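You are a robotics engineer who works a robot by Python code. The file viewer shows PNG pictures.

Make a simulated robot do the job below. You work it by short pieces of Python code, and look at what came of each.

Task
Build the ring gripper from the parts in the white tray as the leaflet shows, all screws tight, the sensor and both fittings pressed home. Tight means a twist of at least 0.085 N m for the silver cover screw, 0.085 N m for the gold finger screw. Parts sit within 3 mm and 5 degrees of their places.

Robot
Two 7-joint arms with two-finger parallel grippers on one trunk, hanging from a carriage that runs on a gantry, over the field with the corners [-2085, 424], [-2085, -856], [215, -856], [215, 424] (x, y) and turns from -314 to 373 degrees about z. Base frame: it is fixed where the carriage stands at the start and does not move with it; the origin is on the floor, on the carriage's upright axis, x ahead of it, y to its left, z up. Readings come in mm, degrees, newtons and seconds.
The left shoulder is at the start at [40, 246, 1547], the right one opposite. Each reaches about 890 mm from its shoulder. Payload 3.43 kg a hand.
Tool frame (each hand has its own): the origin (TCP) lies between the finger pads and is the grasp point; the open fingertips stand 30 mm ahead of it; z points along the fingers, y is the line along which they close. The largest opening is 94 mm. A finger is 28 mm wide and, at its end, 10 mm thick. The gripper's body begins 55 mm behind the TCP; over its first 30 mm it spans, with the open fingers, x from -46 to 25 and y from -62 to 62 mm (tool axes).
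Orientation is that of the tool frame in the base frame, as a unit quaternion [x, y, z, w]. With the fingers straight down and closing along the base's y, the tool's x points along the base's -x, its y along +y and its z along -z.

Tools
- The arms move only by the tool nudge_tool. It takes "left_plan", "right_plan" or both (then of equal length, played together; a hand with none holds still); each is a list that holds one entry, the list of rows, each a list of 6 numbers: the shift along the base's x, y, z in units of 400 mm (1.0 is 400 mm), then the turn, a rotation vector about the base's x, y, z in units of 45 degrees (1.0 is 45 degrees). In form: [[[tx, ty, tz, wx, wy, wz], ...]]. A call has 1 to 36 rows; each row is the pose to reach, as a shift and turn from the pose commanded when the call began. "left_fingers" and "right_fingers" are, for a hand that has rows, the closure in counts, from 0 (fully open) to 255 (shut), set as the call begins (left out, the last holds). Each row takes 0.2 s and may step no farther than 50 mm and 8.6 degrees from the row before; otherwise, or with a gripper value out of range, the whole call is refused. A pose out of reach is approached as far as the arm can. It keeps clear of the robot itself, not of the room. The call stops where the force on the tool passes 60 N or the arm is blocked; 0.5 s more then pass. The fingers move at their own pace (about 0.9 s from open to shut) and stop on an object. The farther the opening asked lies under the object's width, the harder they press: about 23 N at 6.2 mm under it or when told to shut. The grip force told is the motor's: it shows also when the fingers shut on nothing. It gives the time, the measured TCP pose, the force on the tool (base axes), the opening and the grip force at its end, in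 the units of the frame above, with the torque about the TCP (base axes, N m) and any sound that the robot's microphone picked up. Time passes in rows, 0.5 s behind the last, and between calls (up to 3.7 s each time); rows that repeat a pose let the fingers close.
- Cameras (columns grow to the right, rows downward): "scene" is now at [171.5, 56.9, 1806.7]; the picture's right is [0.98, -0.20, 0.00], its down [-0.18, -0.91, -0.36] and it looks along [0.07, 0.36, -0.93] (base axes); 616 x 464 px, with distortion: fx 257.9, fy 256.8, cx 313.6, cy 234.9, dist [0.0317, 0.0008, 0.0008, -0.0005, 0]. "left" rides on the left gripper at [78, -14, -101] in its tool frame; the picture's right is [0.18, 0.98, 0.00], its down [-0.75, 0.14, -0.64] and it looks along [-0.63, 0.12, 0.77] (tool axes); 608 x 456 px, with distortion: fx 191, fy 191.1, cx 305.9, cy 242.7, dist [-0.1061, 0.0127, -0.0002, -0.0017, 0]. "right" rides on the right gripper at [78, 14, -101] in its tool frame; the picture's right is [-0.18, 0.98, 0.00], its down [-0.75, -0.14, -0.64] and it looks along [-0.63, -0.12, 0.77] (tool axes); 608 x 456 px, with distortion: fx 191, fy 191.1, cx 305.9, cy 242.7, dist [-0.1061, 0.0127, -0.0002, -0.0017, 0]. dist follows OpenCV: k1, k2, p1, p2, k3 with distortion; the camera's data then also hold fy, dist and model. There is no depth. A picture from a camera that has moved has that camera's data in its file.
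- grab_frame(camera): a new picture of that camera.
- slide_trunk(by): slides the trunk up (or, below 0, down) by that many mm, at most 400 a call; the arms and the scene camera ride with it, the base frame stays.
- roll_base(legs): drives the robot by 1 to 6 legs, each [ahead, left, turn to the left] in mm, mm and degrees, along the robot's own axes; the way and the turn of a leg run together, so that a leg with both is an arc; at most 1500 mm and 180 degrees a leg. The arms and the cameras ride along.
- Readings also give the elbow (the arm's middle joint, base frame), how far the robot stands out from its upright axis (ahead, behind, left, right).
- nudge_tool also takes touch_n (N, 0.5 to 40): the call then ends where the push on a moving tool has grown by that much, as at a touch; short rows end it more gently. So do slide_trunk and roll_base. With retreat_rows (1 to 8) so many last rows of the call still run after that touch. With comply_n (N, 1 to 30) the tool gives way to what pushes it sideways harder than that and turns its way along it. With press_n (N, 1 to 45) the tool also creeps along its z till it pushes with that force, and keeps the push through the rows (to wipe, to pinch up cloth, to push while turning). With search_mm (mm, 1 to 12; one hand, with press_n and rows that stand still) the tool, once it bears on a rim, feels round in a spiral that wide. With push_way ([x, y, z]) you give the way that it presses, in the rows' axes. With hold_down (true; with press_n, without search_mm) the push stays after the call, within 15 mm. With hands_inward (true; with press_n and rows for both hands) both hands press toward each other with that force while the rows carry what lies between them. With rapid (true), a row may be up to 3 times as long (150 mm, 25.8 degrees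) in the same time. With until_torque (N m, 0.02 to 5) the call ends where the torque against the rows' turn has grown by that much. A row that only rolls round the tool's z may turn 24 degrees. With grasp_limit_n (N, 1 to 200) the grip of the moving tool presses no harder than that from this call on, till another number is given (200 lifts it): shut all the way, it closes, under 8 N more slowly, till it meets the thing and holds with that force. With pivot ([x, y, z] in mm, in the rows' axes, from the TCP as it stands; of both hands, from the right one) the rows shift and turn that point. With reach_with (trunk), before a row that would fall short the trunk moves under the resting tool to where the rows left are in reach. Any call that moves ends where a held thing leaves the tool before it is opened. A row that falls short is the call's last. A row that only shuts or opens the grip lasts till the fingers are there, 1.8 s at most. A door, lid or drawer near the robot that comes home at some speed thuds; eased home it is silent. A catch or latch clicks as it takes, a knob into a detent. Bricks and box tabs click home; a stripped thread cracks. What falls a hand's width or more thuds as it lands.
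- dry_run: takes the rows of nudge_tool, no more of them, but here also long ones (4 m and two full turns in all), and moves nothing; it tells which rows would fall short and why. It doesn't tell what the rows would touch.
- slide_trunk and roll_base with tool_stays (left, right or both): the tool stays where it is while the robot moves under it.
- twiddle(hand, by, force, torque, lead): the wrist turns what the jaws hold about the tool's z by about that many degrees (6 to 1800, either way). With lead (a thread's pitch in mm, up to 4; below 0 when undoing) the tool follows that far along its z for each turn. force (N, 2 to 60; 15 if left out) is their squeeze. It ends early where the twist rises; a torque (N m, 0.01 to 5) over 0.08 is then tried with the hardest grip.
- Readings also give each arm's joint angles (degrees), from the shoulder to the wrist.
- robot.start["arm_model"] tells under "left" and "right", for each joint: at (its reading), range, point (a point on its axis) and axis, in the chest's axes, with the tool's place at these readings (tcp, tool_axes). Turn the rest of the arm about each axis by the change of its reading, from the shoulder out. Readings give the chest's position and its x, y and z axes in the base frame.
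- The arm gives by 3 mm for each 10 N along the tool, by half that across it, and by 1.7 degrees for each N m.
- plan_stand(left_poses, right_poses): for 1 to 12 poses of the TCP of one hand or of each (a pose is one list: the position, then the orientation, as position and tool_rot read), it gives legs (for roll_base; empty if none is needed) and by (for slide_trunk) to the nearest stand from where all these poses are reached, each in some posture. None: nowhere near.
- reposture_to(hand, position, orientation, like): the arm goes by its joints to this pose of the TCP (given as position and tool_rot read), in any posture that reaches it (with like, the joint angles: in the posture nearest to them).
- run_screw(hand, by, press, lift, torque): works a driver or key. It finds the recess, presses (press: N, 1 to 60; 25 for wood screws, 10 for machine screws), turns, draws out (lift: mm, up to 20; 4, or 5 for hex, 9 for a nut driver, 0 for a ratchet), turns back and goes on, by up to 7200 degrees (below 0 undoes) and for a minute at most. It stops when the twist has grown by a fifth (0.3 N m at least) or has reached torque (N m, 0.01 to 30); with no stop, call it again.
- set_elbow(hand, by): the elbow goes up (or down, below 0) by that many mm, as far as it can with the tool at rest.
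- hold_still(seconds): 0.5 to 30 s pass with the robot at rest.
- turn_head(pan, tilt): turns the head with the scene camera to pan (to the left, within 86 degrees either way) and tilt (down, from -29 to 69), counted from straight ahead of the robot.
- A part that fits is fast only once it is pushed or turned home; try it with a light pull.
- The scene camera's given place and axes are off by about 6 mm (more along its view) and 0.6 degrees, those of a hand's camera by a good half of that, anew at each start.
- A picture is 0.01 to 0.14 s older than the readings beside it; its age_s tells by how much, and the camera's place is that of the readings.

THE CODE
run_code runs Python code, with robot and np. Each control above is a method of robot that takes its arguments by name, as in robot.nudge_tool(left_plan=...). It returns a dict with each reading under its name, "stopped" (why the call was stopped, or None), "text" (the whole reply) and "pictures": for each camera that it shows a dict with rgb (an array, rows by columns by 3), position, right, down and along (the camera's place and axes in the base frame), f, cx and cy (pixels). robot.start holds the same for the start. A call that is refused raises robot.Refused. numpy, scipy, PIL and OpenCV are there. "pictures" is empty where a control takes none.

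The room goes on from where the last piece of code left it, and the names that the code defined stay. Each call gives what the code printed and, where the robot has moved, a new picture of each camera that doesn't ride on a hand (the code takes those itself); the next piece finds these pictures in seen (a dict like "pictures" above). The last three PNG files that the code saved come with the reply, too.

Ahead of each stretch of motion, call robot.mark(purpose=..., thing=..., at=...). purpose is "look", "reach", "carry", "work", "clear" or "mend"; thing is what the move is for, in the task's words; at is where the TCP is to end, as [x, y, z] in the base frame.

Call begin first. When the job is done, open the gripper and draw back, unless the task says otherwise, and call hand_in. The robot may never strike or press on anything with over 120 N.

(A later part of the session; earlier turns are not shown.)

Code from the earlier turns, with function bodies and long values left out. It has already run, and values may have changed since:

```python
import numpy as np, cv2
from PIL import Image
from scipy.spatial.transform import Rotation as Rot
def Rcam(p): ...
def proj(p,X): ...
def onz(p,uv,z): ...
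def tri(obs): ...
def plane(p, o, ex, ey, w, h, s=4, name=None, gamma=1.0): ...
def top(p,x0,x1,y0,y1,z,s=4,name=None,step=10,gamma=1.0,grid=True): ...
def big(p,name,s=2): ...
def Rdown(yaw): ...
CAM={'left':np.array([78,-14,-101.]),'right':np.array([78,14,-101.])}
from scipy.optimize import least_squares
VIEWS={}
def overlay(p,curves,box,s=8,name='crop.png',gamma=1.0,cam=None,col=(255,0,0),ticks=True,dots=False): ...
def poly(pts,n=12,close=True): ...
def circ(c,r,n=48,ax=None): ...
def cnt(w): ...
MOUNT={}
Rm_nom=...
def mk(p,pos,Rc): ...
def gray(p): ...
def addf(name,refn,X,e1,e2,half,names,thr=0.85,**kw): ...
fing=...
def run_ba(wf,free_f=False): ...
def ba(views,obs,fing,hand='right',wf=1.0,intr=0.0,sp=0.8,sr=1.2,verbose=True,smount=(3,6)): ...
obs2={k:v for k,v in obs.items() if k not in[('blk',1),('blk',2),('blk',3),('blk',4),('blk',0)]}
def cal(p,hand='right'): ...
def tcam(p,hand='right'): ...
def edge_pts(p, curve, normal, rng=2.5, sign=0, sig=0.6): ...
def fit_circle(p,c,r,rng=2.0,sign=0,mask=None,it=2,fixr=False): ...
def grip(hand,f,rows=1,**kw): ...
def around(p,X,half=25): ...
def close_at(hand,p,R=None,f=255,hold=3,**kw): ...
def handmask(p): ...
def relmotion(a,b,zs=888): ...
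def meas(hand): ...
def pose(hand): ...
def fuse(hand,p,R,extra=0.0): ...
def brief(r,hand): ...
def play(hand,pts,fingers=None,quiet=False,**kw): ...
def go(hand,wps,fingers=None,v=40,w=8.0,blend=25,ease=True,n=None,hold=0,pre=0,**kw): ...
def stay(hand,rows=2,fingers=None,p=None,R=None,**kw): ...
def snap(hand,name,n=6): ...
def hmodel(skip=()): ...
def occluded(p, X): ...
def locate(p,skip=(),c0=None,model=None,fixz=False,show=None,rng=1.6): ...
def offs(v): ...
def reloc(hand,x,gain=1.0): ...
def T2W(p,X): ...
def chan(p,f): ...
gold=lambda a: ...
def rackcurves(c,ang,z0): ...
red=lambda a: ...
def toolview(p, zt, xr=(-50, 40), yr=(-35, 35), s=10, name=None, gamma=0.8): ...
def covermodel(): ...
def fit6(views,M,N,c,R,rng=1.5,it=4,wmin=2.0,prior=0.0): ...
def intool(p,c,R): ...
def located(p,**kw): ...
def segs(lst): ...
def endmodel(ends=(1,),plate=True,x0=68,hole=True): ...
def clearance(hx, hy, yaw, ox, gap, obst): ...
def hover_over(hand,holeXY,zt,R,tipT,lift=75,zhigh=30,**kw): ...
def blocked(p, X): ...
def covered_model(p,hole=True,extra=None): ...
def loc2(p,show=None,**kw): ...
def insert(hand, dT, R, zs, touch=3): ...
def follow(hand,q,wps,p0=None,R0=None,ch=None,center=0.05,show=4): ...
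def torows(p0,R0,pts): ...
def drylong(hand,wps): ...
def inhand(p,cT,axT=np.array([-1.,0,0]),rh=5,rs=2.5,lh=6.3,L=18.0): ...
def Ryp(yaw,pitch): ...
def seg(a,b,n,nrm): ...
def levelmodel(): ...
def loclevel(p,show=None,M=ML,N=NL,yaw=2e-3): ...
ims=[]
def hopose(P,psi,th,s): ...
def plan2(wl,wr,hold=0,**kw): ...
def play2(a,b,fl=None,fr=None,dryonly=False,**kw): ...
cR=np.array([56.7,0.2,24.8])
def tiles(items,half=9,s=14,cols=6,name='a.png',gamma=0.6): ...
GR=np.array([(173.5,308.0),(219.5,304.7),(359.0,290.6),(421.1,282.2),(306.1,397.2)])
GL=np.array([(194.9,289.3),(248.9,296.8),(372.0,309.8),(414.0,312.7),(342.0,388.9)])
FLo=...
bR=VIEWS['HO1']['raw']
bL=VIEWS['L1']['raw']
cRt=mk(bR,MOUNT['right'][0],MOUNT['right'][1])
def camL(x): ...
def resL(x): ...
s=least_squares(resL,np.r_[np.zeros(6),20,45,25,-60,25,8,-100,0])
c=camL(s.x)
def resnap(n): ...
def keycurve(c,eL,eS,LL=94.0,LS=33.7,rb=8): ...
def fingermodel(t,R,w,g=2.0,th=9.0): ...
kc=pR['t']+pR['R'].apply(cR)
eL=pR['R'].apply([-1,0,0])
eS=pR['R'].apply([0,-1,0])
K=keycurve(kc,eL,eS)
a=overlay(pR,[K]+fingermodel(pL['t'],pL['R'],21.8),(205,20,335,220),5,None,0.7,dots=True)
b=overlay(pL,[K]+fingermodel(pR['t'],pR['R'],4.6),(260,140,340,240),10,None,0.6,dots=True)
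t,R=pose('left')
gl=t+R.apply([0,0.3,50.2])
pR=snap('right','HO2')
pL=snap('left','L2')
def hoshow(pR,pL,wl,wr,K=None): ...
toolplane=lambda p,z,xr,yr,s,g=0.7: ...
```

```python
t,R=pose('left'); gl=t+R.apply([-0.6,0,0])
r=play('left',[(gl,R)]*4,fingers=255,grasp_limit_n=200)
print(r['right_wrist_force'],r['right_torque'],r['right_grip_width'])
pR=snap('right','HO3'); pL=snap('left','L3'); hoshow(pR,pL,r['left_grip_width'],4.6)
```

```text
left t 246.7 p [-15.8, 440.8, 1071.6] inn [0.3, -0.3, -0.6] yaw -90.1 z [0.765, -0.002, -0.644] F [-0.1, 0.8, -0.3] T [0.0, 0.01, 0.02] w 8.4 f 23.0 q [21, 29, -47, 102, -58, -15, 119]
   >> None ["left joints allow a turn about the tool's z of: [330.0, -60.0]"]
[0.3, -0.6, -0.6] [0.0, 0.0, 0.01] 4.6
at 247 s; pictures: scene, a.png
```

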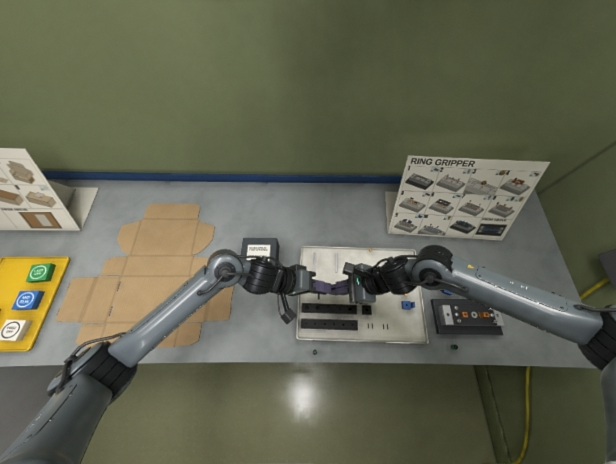

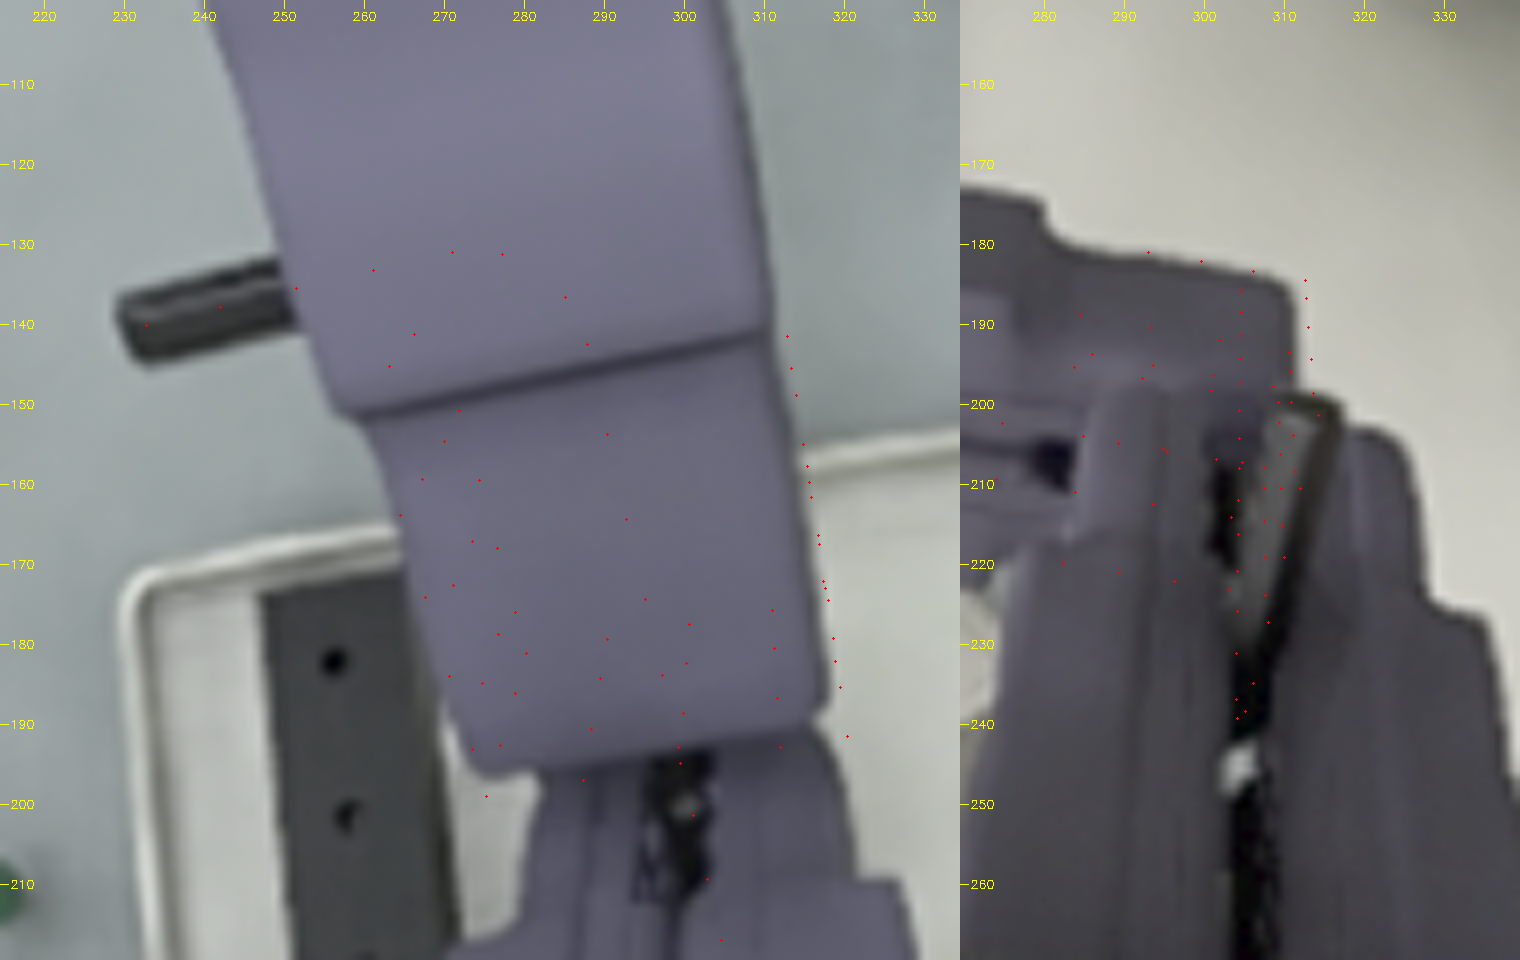

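```python
X=np.array([283,422,897.]); L=[]
for n,q in VIEWS.items():
    uv=proj(q,X); d=q['position']-X
    if 25<uv[0]<585 and 20<uv[1]<275 and np.linalg.norm(d)<260 and not occluded(q,X[None])[0]: L.append((np.linalg.norm(d),n,d))
L.sort(key=lambda a:a[0]); print([(n,d.round(0).tolist()) for _,n,d in L])
names=[n for _,n,d in L][:0]+['KY1','KY2','SD7','SD6','SA2','SB1']
ims=[]
for n in names:
    q=VIEWS[n]; u,v=proj(q,X); ims.append(overlay(q,[],(u-42,v-35,u+42,v+35),7,None,0.7)[:490,:588])
ims=[np.pad(i,((0,490-i.shape[0]),(0,588-i.shape[1]),(0,0))) for i in ims]
Image.fromarray(np.vstack([np.hstack(ims[:3]),np.hstack(ims[3:])])).save('a.png')
```

```text
Traceback (most recent call last):
  File "code128", line 5, in <module>
    if 25<uv[0]<585 and 20<uv[1]<275 and np.linalg.norm(d)<260 and not occluded(q,X[None])[0]: L.append((np.linalg.norm(d),n,d))
                                                                       ~~~~~~~~^^^^^^^^^^^
  File "code26", line 15, in occluded
    c=p['R'].inv().apply(p['position']-p['t']); Q=p['R'].inv().apply(X-p['t']); w=p['w']/2; out=np.zeros(len(X),bool)
      ~^^^^^
KeyError: 'R'
at 247 s; pictures: none, as the robot has not moved
```

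```python
X=np.array([283,422,897.])
names=['KY1','KY2','SD7','SD6','SA2','SB1']
ims=[]
for n in names:
    q=VIEWS[n]; u,v=proj(q,X); print(n,(q['position']-X).round(0),round(u),round(v))
    try: ims.append(overlay(q,[],(u-42,v-35,u+42,v+35),7,None,0.7)[:490,:588])
    except Exception as e: ims.append(np.zeros((490,588,3),np.uint8))
ims=[np.pad(i,((0,490-i.shape[0]),(0,588-i.shape[1]),(0,0))) for i in ims]
Image.fromarray(np.vstack([np.hstack(ims[:3]),np.hstack(ims[3:])])).save('a.png')
```

```text
KY1 [ 38. 120. 144.] 478 127
KY2 [ 37. 118. 119.] 504 134
SD7 [ 252. -197.  145.] 160 254
SD6 [ 252. -175.  132.] 146 259
SA2 [-59. -18. 127.] 351 -77
SB1 [-47.  26. 152.] 227 106
at 247 s; pictures: a.png
```

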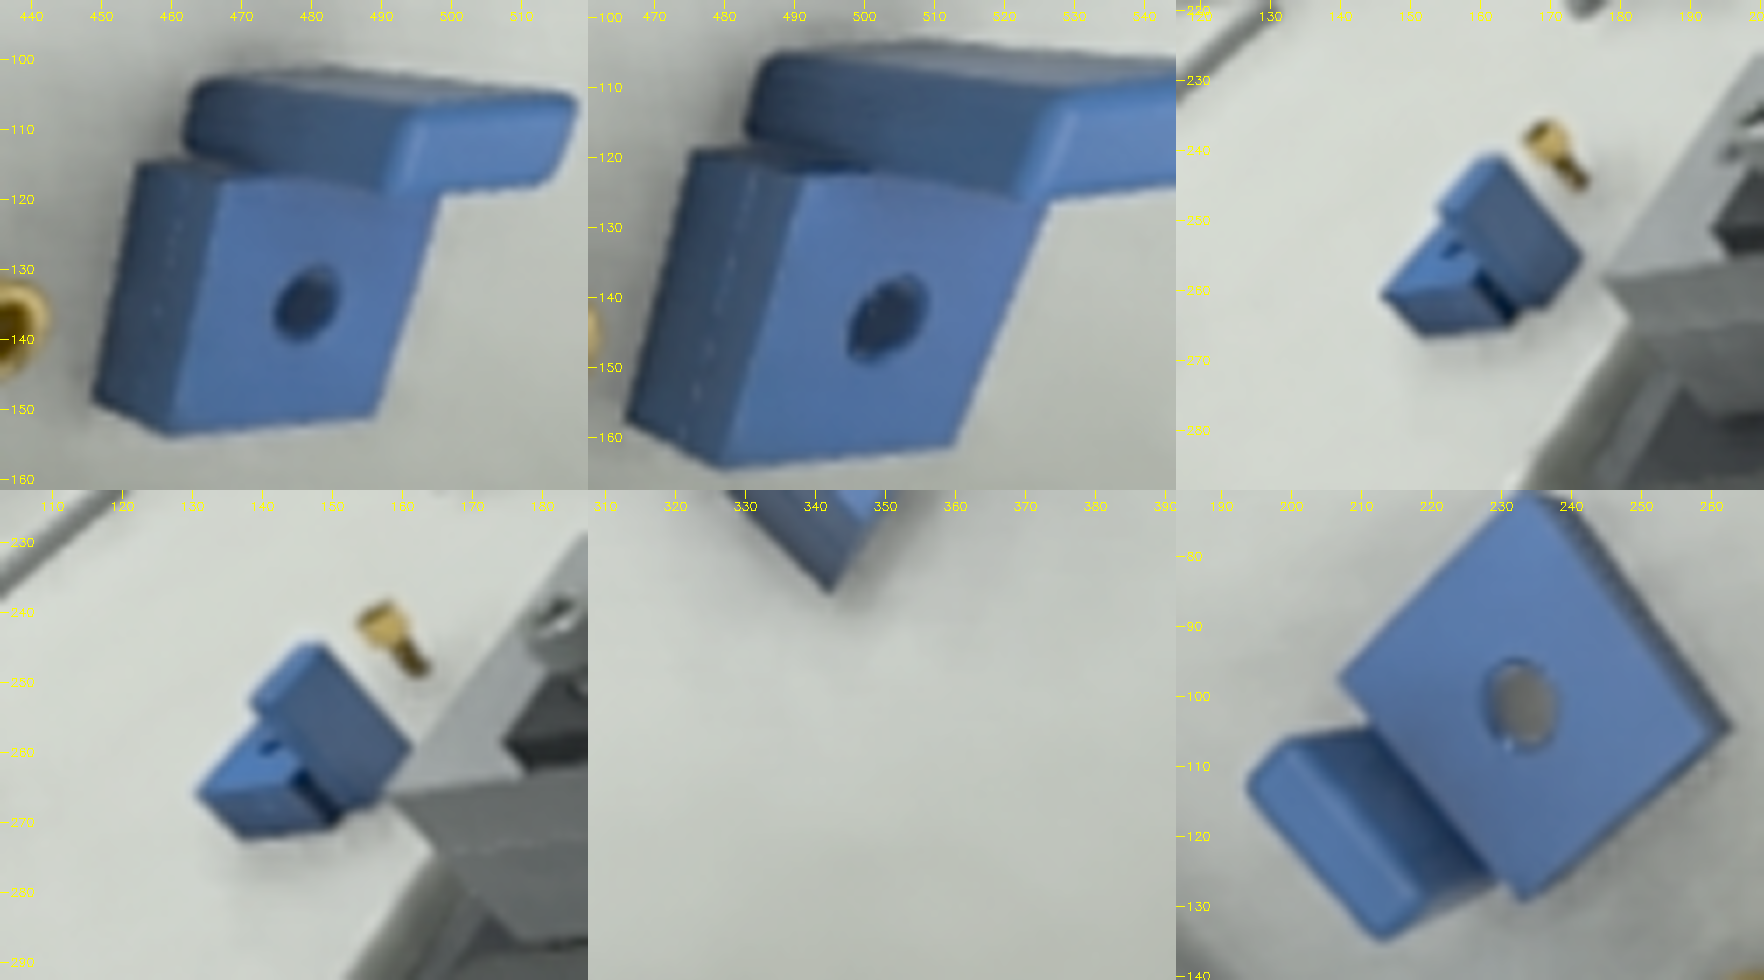

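```python
V=VIEWS
print('hole',tri([(V['KY1'],(479.3,135.0)),(V['KY2'],(503.3,143.0)),(V['SB1'],(232.8,101.2)),(V['SD6'],(141,259.3))]))
print('blade',tri([(V['KY1'],(504.5,112.3)),(V['SB1'],(206,120)),(V['SD6'],(143.5,249))]))
print('c -x+y',tri([(V['KY1'],(459.6,153.7)),(V['KY2'],(480,164.3)),(V['SB1'],(259.5,105.3))]))
print('c +x+y',tri([(V['KY1'],(467.3,117)),(V['KY2'],(491.3,123.2)),(V['SB1'],(233.3,129.4))]))
print('c -x-y',tri([(V['KY1'],(489,151)),(V['KY2'],(512.8,161)),(V['SD6'],(130.5,266))]))
print('c +x-y',onz(V['SB1'],(206.7,97.5),897.5))
print('bottom -x+y',tri([(V['KY1'],(448.8,149)),(V['KY2'],(466,157.3)),(V['SB1'],(263,104.3))]))
print('blade bottom',onz(V['KY1'],(462,111.5),884),onz(V['KY1'],(462,111.5),888), onz(V['KY1'],(464,103),888))
top(V['SB1'],255,310,400,445,921,s=14,name='a.png');
```

```text
hole (array([277.34, 421.45, 898.38]), [array([-0.9,  0.7]), array([-0. ,  0.5]), array([-1.6, -1.5]), array([ 0.7, -0.4])])
blade (array([294.55, 421.29, 914.38]), [array([-1.8,  0.6]), array([-1.4, -0.1]), array([-0.2, -0.1])])
c -x+y (array([265.28, 435.  , 898.92]), [array([-1. ,  0.7]), array([-0.3,  0.4]), array([-1.6, -0.1])])
c +x+y (array([290.57, 434.8 , 898.81]), [array([-1.2,  1.1]), array([-0.1,  0. ]), array([-1.4,  0. ])])
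c -x-y (array([265.02, 409.4 , 898.6 ]), [array([-0.7, -0.3]), array([ 0. , -0.5]), array([-0.6, -0. ])])
c +x-y [289.71 409.77 897.5 ]
bottom -x+y (array([265.28, 435.04, 884.64]), [array([-0.9,  0.3]), array([0.1, 0.5]), array([-1.1, -0.1])])
blade bottom [292.51 428.15 884.  ] [293.23 431.05 888.  ] [298.8 430.6 888. ]
at 247 s; pictures: a.png
```

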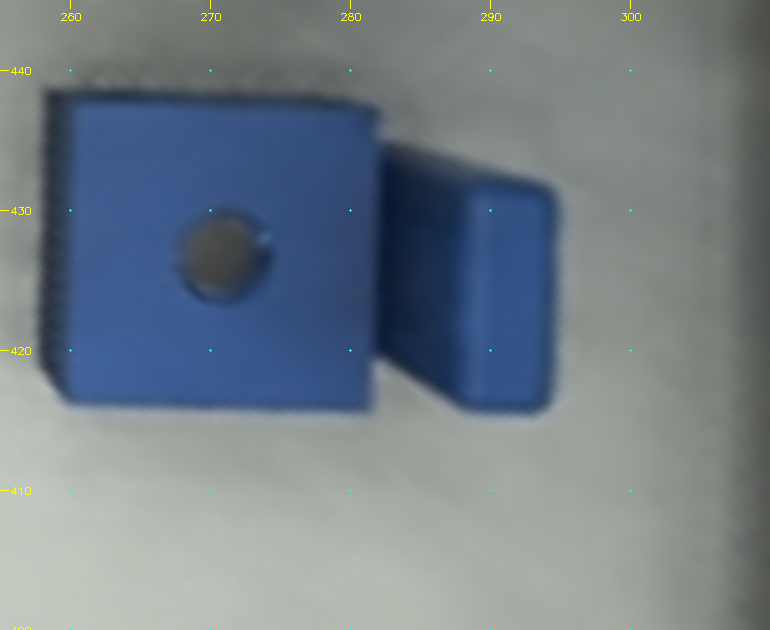

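```python
t,R=pose('right'); g=t+R.apply([-8.7,0,0])
robot.mark(purpose='reach',thing='hex key',at=g.tolist())
r=play('right',[(t,R),(t,R),((t+g)/2,R),(g,R)],fingers=cnt(11))
pR=snap('right','HO4',3); pL=snap('left','L4',3)
r=stay('right',2,fingers=255)
pR=snap('right','HO5'); pL=snap('left','L5')
cR=cR+[8.7,0,0]
hoshow(pR,pL,8.4,r['right_grip_width']); print(r['left_wrist_force'])
print('key corner in left tool',pL['R'].inv().apply(pR['t']+pR['R'].apply(cR)-pL['t']))
```

```text
right t 248.2 p [45.9, 440.4, 1052.1] inn [0.8, 0.7, 0.8] yaw -179.9 z [-0.643, -0.003, -0.766] F [1.1, 0.0, 0.0] T [0.02, 0.01, -0.02] w 10.8 f 0.0 q [49, 49, -85, 107, -40, -4, -139]
   >> None ["right joints allow a turn about the tool's z of: [330.0, -40.0]"]
right t 249.4 p [45.8, 440.8, 1052.2] inn [-0.3, 1.3, 0.4] yaw -179.9 z [-0.643, -0.003, -0.766] F [0.4, 0.4, 0.4] T [0.03, 0.06, 0.08] w 4.6 f 22.7 q [49, 49, -85, 107, -40, -4, -139]
   >> None ["right joints allow a turn about the tool's z of: [330.0, -40.0]"]
[-0.6, 0.0, -0.2]
key corner in left tool [-0.04  0.05 -5.76]
at 249 s; pictures: scene, a.png
```

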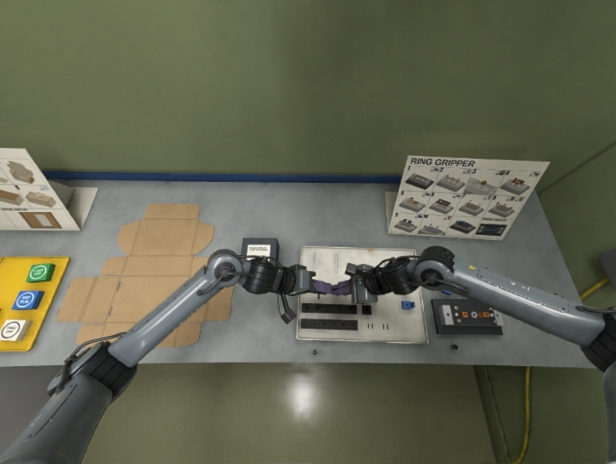

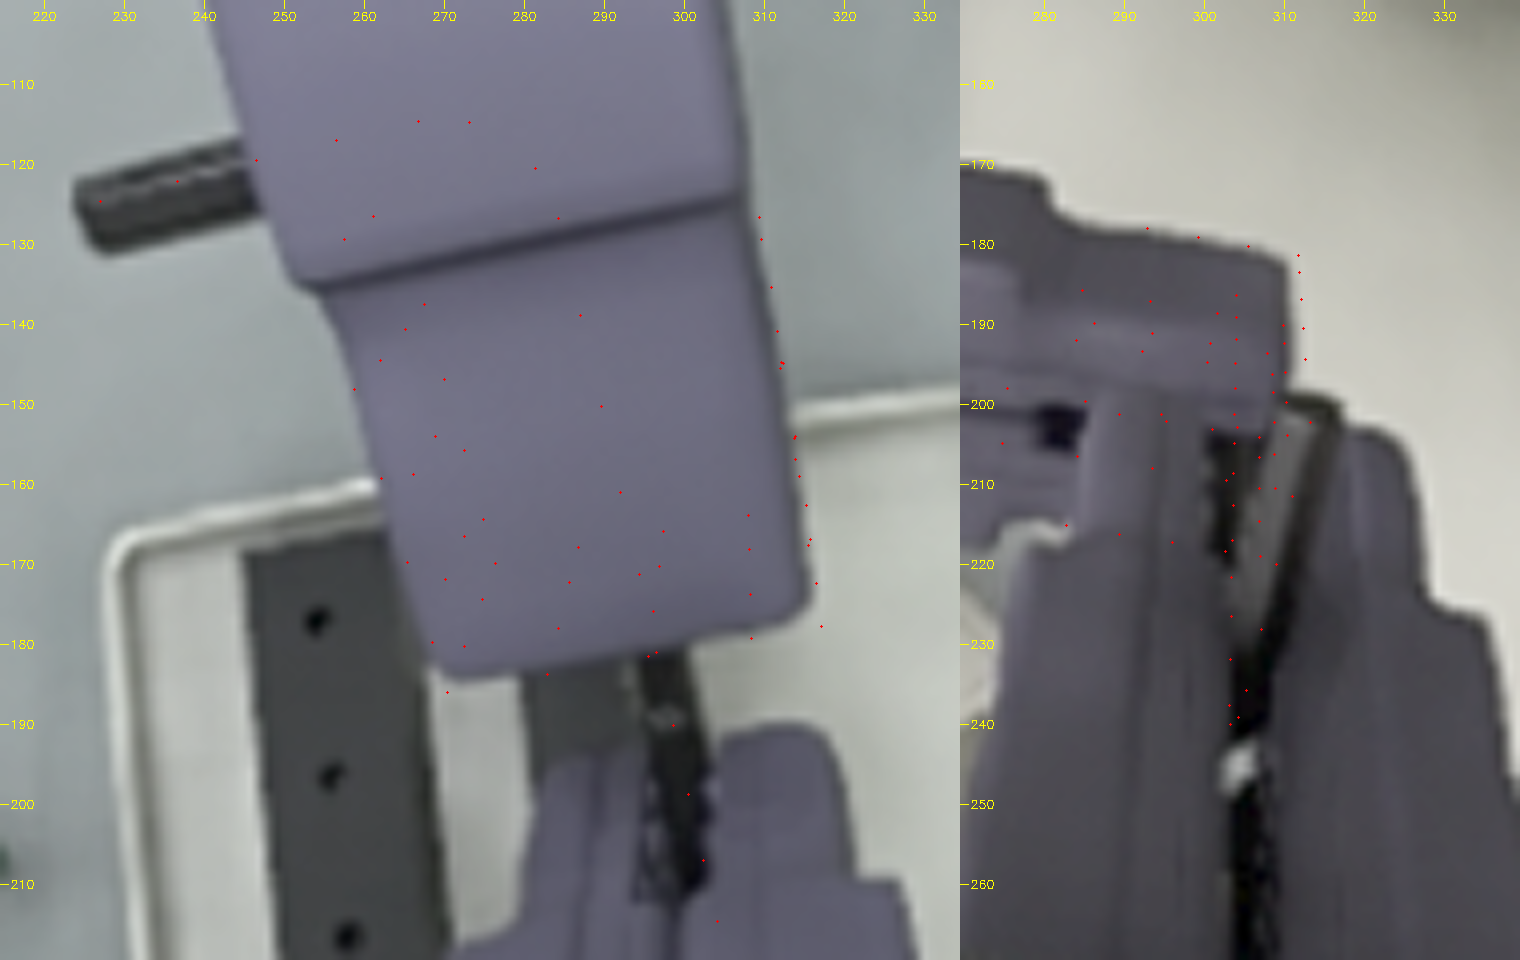

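```python
cR=np.array([64.9,0.2,24.8])
t,R=pose('left'); gl=t+R.apply([-0.1,0,13.3])
robot.mark(purpose='reach',thing='hex key',at=gl.tolist())
r=play('left',[(t,R),(t,R)]+[(gl-R.apply([0,0,d]),R) for d in (9,4.5,1.5,0,0)],fingers=cnt(15))
pR=snap('right','HO6'); pL=snap('left','L6')
hoshow(pR,pL,r['left_grip_width'],4.6)
print('key corner in left tool',pL['R'].inv().apply(pR['t']+pR['R'].apply(cR)-pL['t']))
```

```text
left t 251.5 p [-5.7, 440.8, 1063.1] inn [-0.2, -0.2, 0.2] yaw -90.1 z [0.765, -0.002, -0.644] F [0.0, 0.1, -0.7] T [-0.03, 0.0, -0.02] w 15.4 f 0.0 q [21, 28, -48, 100, -57, -16, 117]
   >> None ["left joints allow a turn about the tool's z of: [330.0, -60.0]"]
key corner in left tool [  0.03   0.06 -18.51]
at 252 s; pictures: scene, a.png
```

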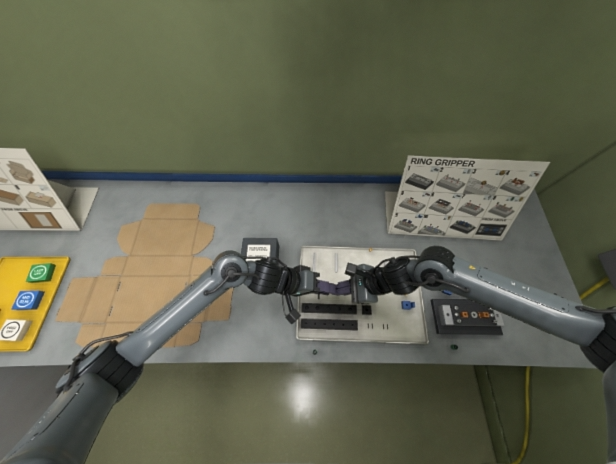

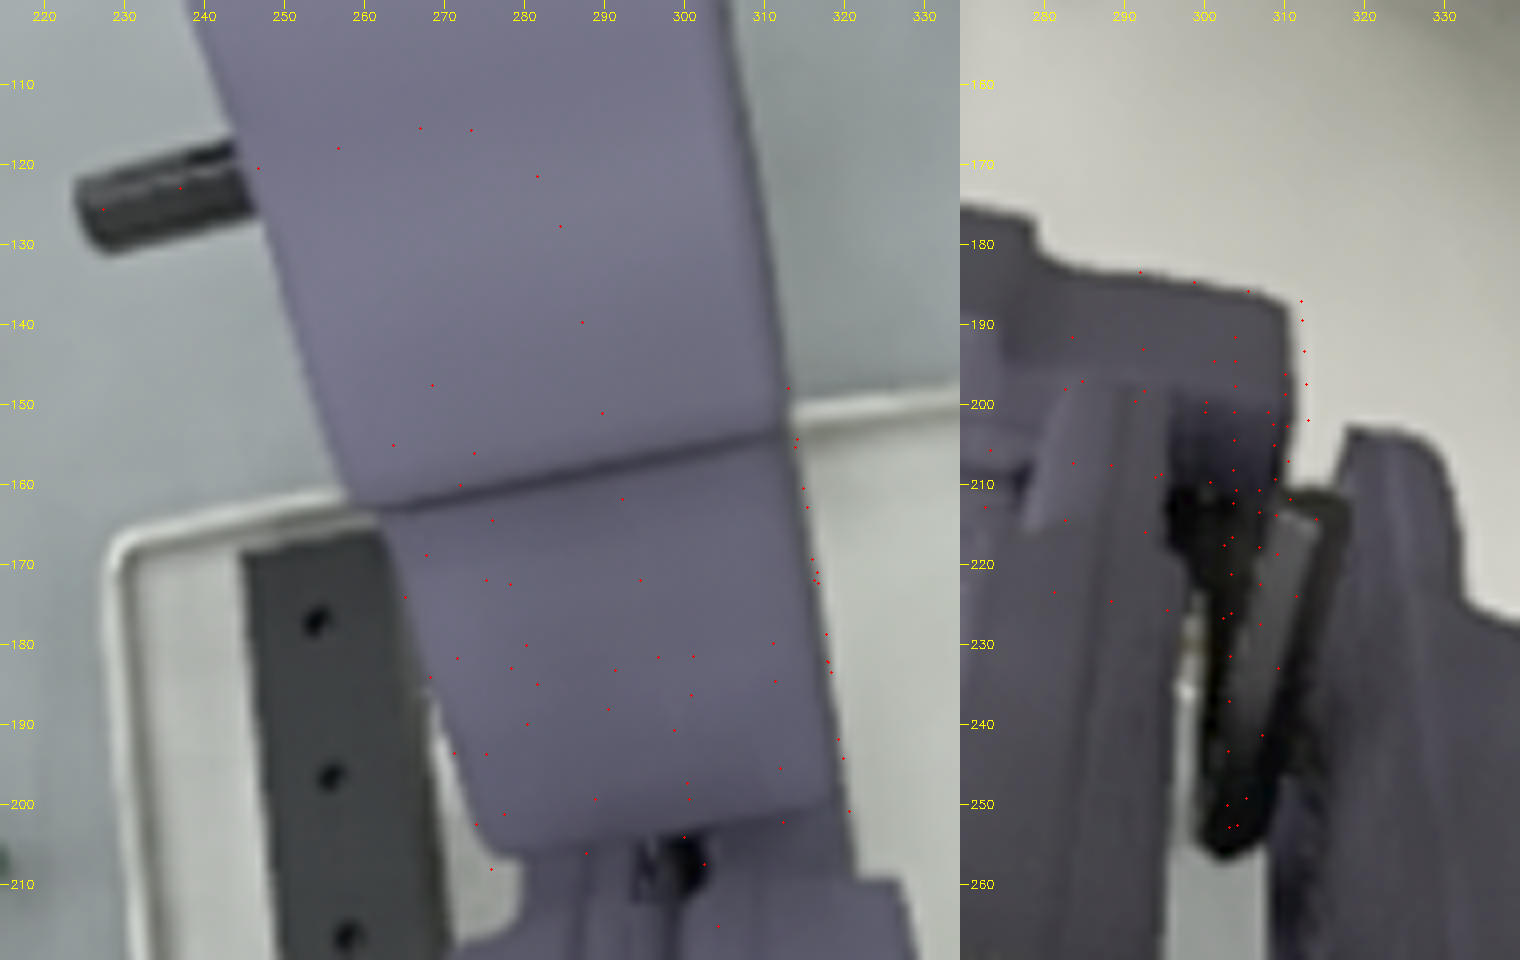

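```python
r=stay('left',2,fingers=255)
if 6<r['left_grip_width']<10:
    t,R=pose('right'); HOR=(t.copy(),R); HOL=pose('left'); g=t-R.apply([0,0,30])
    robot.mark(purpose='clear',thing='hex key',at=g.tolist())
    r=go('right',[(g,R)],fingers=cnt(28),pre=2,v=18)
    pR=snap('right','HO7'); pL=snap('left','L7')
    kT=np.array([0,0,-18.6])
    K=keycurve(pL['t']+pL['R'].apply(kT),pL['R'].apply([0,0,1]),pL['R'].apply([1,0,0]))
    a=overlay(pR,[K]+fingermodel(pL['t'],pL['R'],8.4),(215,100,335,240),7,None,0.7,dots=True)
    b=overlay(pL,[K],(280,160,340,258),10,None,0.6,dots=True)
    Image.fromarray(np.hstack([a,b])).save('a.png')
X=np.array([-28,280,895.]); ims=[]
for n,q in VIEWS.items():
    if 'R' not in q: continue
    uv=proj(q,X); d=q['position']-X
    if 15<uv[0]<593 and 15<uv[1]<290 and np.linalg.norm(d)<230 and not occluded(q,X[None])[0]:
        print(n,d.round(0),uv.round(0)); im=overlay(q,[],(uv[0]-25,uv[1]-25,uv[0]+26,uv[1]+26),8,None,0.6)[:400,:400]; im=np.pad(im,((0,400-im.shape[0]),(0,400-im.shape[1]),(0,0))).copy(); cv2.putText(im,n,(300,390),0,0.7,(255,0,0),2); ims.append(im)
while len(ims)%4: ims.append(ims[0]*0)
Image.fromarray(np.vstack([np.hstack(ims[i:i+4]) for i in range(0,min(len(ims),12),4)])).save('b.png')
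```

```text
left t 252.5 p [-5.7, 440.8, 1063.1] inn [-0.1, -0.1, 0.1] yaw -90.1 z [0.765, -0.002, -0.644] F [0.7, 1.0, -0.4] T [-0.03, -0.01, -0.01] w 8.3 f 23.6 q [21, 28, -48, 100, -57, -16, 117]
   >> None ["left joints allow a turn about the tool's z of: [330.0, -60.0]"]
right t 254.4 p [65.2, 441.0, 1075.2] inn [0.5, 0.6, 0.4] yaw -179.9 z [-0.643, -0.003, -0.766] F [0.7, -0.2, 0.5] T [0.0, 0.02, 0.0] w 27.9 f 0.2 q [50, 53, -84, 111, -42, -3, -138]
   >> None ["right joints allow a turn about the tool's z of: [320.0, -40.0]"]
C1 [ 62. -25. 170.] [389. 116.]
C2 [ 61. -25. 133.] [409. 123.]
C3 [ 61. -25. 133.] [409. 124.]
K2 [ 43. 164. 130.] [548. 130.]
SC1 [-69. 139. 151.] [452. 199.]
SC2 [-65. 138. 126.] [466. 214.]
SC3 [-66. 139. 126.] [467. 215.]
SC4 [-66. 139. 126.] [467. 215.]
at 254 s; pictures: scene, a.png, b.png
```

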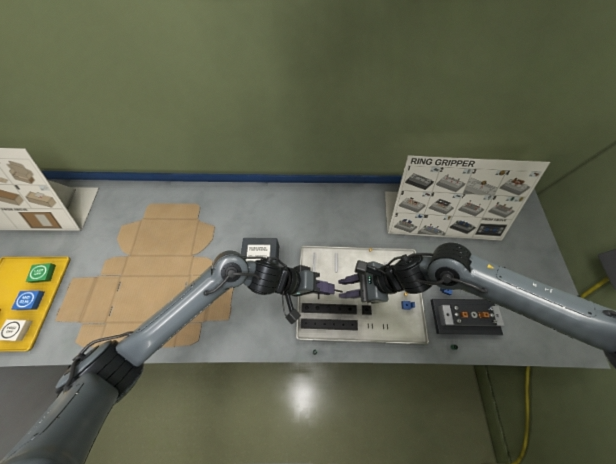

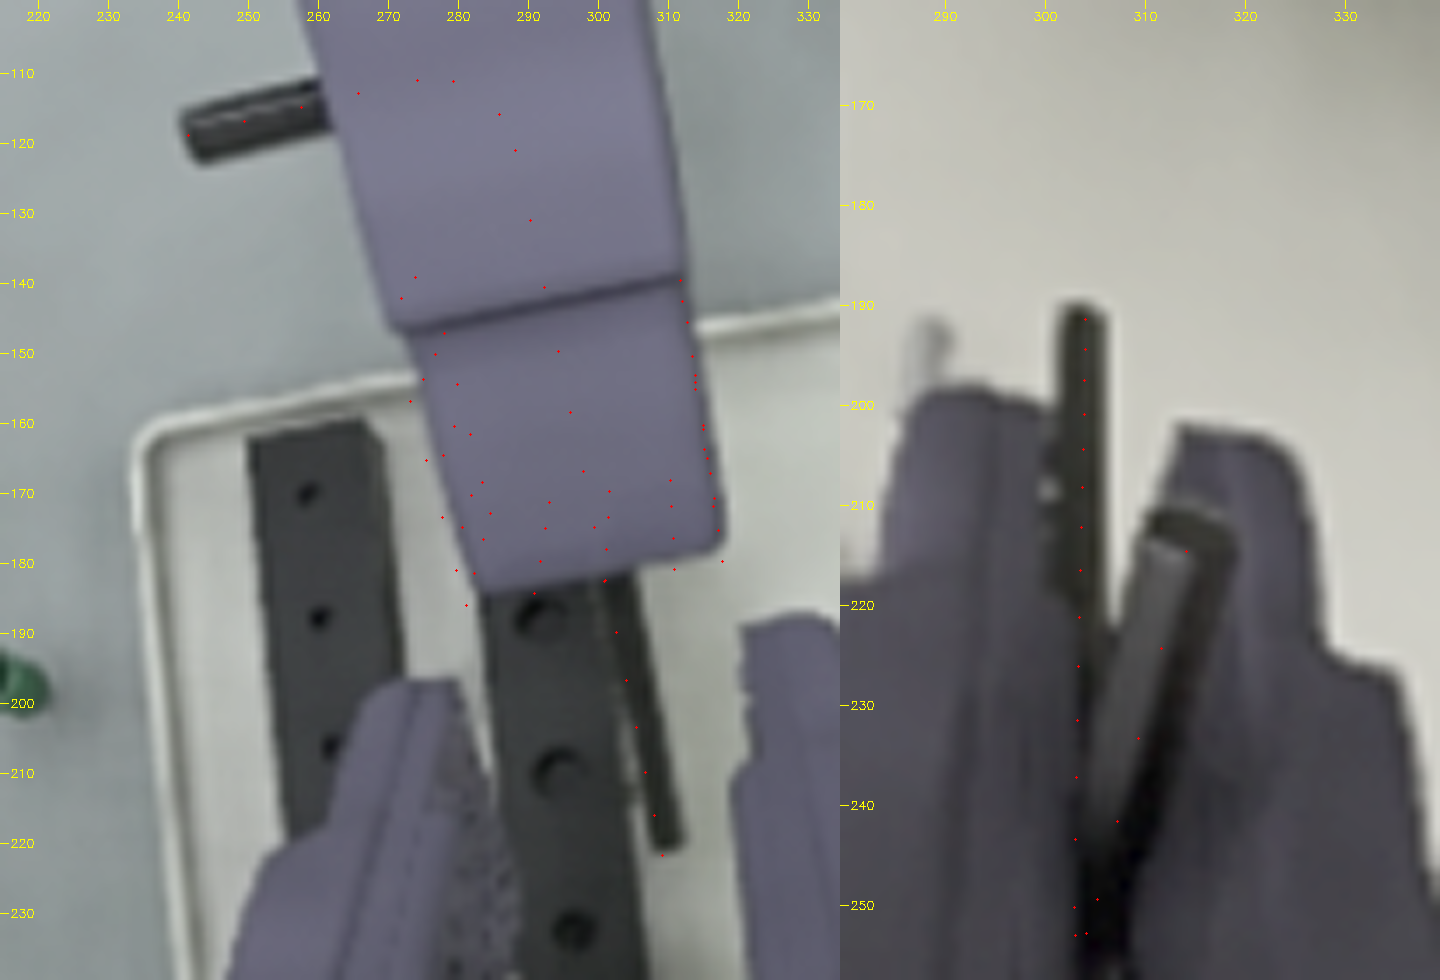

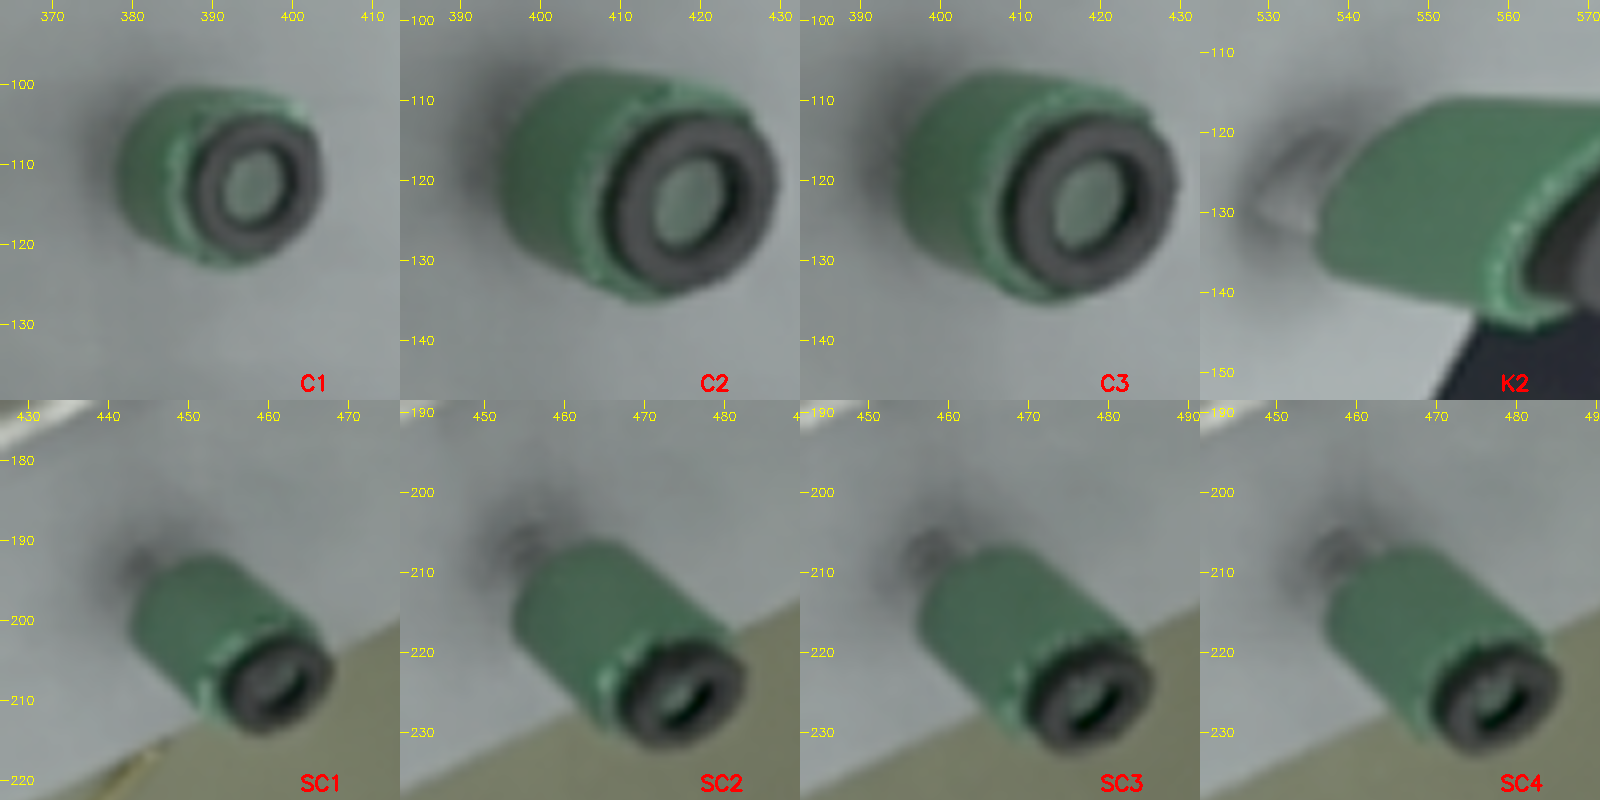

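```python
keyT=np.array([0,-0.2,75.0])
F1,e=tri([(V['C1'],(395.2,112.5)),(V['C2'],(418.6,122.6)),(V['SC1'],(461.3,208.0)),(V['SC2'],(475,225.7))]); print(F1,e)
def fitlines(c,zb=880.3,top_=None):
    x_,y_=c[:2]
    return [circ([x_,y_,c[2]],6.6),circ([x_,y_,c[2]-3],7.9),circ([x_,y_,zb+8],7.9),circ([x_,y_,zb],4)]
ims=[]
for n in ('C2','K2','SC1','SC2'):
    q=V[n]; uv=proj(q,F1-[0,0,12]); ims.append(overlay(q,fitlines(F1),(uv[0]-30,uv[1]-25,uv[0]+31,uv[1]+26),8,None,0.6)[:400,:480])
Image.fromarray(np.vstack([np.hstack(ims[:2]),np.hstack(ims[2:])])).save('a.png')
```

```text
[-27.99 277.04 907.81] [array([0.3, 0.7]), array([ 0.1, -1.3]), array([-0.4, -0.1]), array([ 0.7, -0.1])]
at 254 s; pictures: a.png
```

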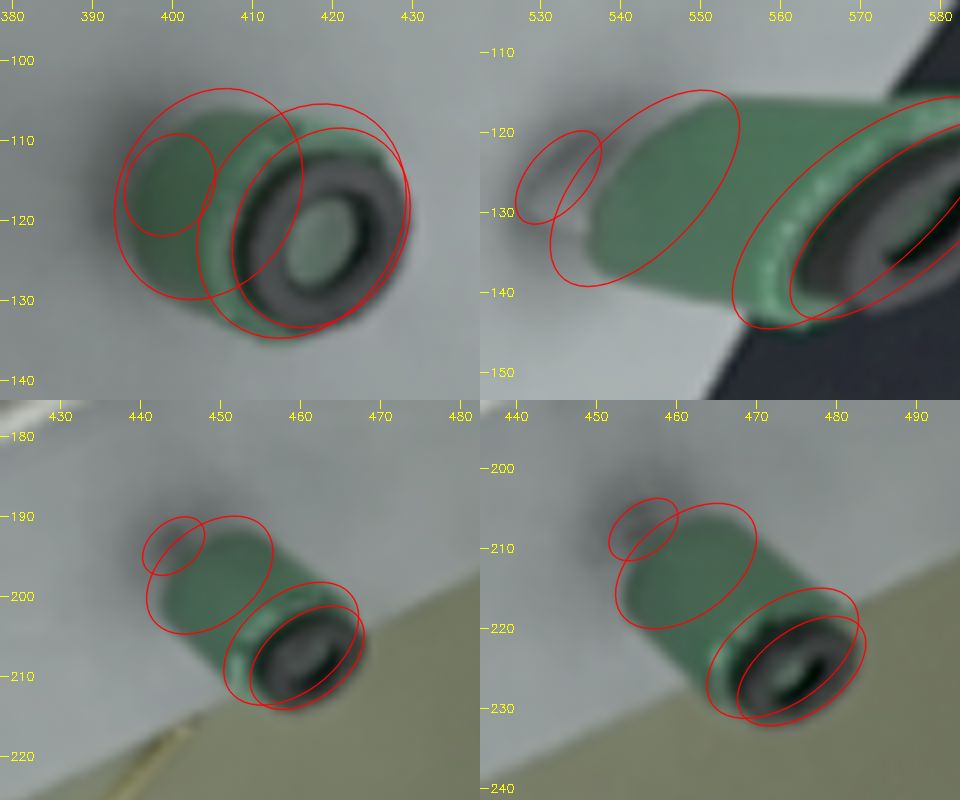

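```python
R180=Rdown(180); gF=np.r_[F1[:2],924.3]-R180.apply([6,0,0])
tl,Rl0=pose('left'); RLd=Rdown(-90); readyL=np.array([-190,450,1110.])
a,b=plan2([(tl+[-45,0,25],Rl0),(readyL,RLd)],[(np.array([55,370,1065.]),Ryp(180,30)),(gF+[10,10,70],R180),(gF+[0,0,28],R180)],hold=2)
play2(a,b,dryonly=True)
robot.mark(purpose='reach',thing='green fitting',at=gF.tolist())
r=play2(a,b)
p=snap('right','FA1'); big(p,'a.png'); toolview(p,908.3,(-20,30),(-25,25),14,'b.png');
```

```text
12 every row is in reach
left t 256.9 p [-190.0, 450.2, 1109.7] inn [-0.0, 0.6, -0.9] yaw -90.0 z [0.001, 0.001, -1.0] F [0.2, -0.1, 0.5] T [0.04, 0.03, -0.02] w 8.3 f 23.1 q [70, 38, -91, 113, -84, -20, 165]
   >> None ["left joints allow a turn about the tool's z of: [350.0, 0.0]", "right joints allow a turn about the tool's z of: [270.0, -100.0]"]
right t 256.9 p [-22.0, 277.1, 952.2] inn [0.0, 0.2, -0.4] yaw 179.9 z [-0.002, 0.001, -1.0] F [0.1, 0.1, 0.5] T [-0.02, -0.01, 0.01] w 27.9 f 0.0 q [54, 10, -113, 102, -68, -41, -89]
   >> None ["left joints allow a turn about the tool's z of: [350.0, 0.0]", "right joints allow a turn about the tool's z of: [270.0, -100.0]"]
at 257 s; pictures: scene, a.png, b.png
```

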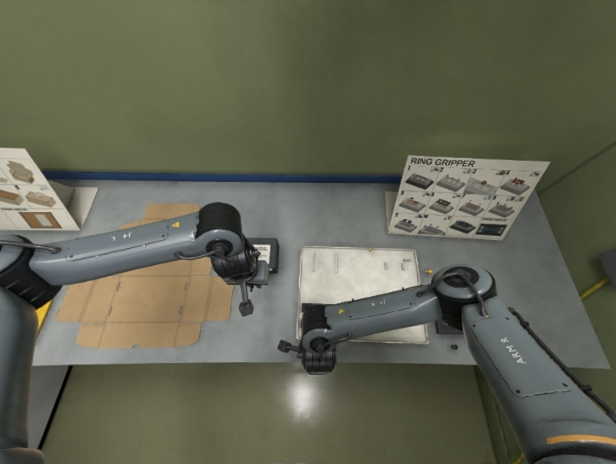

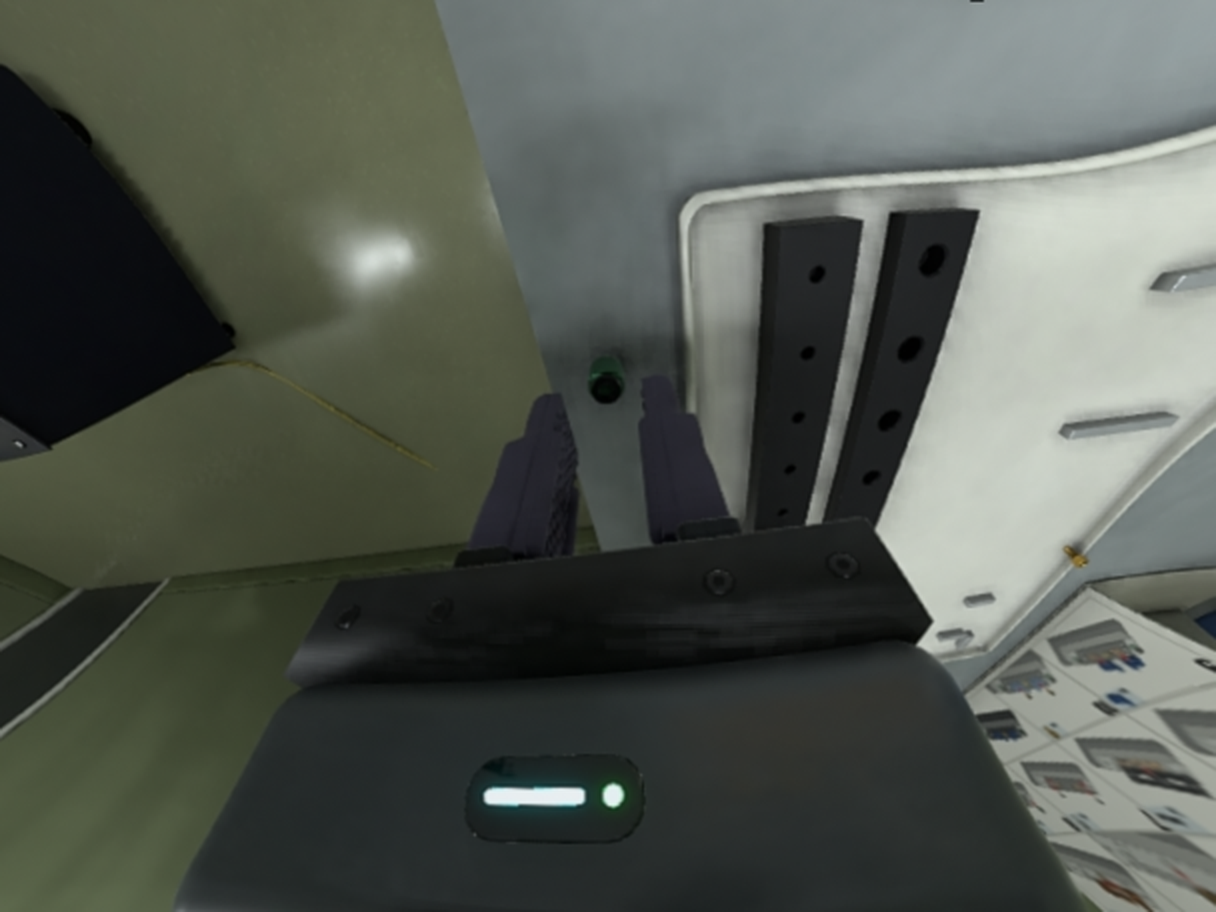

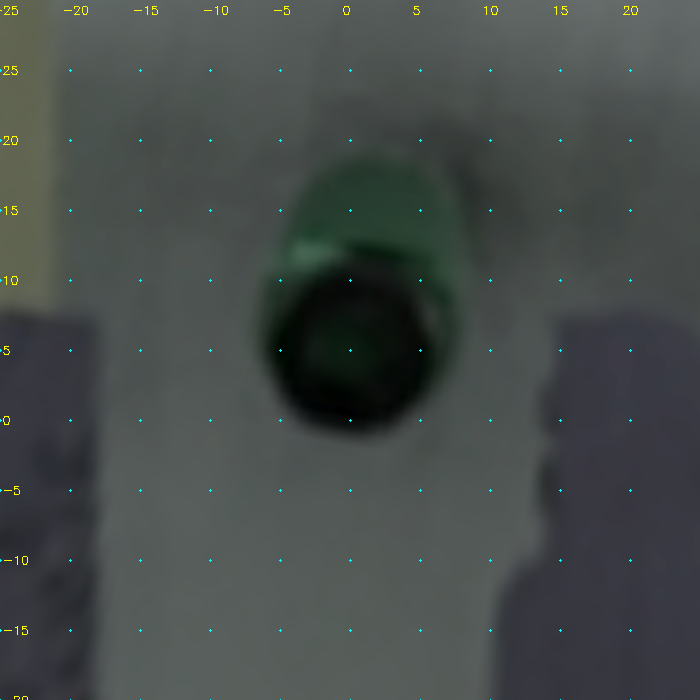

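```python
t,R=pose('right'); g=t+R.apply([-0.8,0.1,0]); g[2]=924.3
r=go('right',[(g,R180)],v=12,hold=1)
p=snap('right','FA2'); a=toolview(p,908.3,(-15,30),(-20,20),14)
def dark(p): return chan(p,lambda im:im[...,1])
c,rad,e=fit_circle(dark(p),p['t']*[1,1,0]+p['R'].apply([5.8,0,0])+[0,0,908.3],6.1,1.8,mask=(0,80),fixr=True); cT_=p['R'].inv().apply(c-p['t']); print(cT_,e)
if abs(cT_[1])<1.5:
    r=stay('right',2,fingers=255)
    p=snap('right','FA3'); b=toolview(p,908.3,(-15,30),(-20,20),14); a=np.hstack([a,b])
Image.fromarray(a).save('a.png')
```

```text
right t 258.0 p [-21.2, 276.9, 924.5] inn [0.1, -1.2, 0.8] yaw 180.0 z [-0.001, 0.0, -1.0] F [-0.2, 0.6, 0.4] T [-0.04, -0.05, 0.04] w 27.9 f 0.0 q [52, 9, -115, 97, -62, -41, -94]
   >> None ["right joints allow a turn about the tool's z of: [360.0, -100.0]"]
[ 6.25  1.2  16.21] 0.07186303158592623
right t 259.0 p [-21.1, 276.7, 924.5] inn [0.2, -0.7, 0.2] yaw 179.9 z [-0.001, 0.001, -1.0] F [-0.7, 0.4, 0.3] T [0.01, -0.04, 0.0] w 13.5 f 23.0 q [52, 9, -115, 97, -63, -41, -94]
   >> None ["right joints allow a turn about the tool's z of: [360.0, -100.0]"]
at 259 s; pictures: scene, a.png
```

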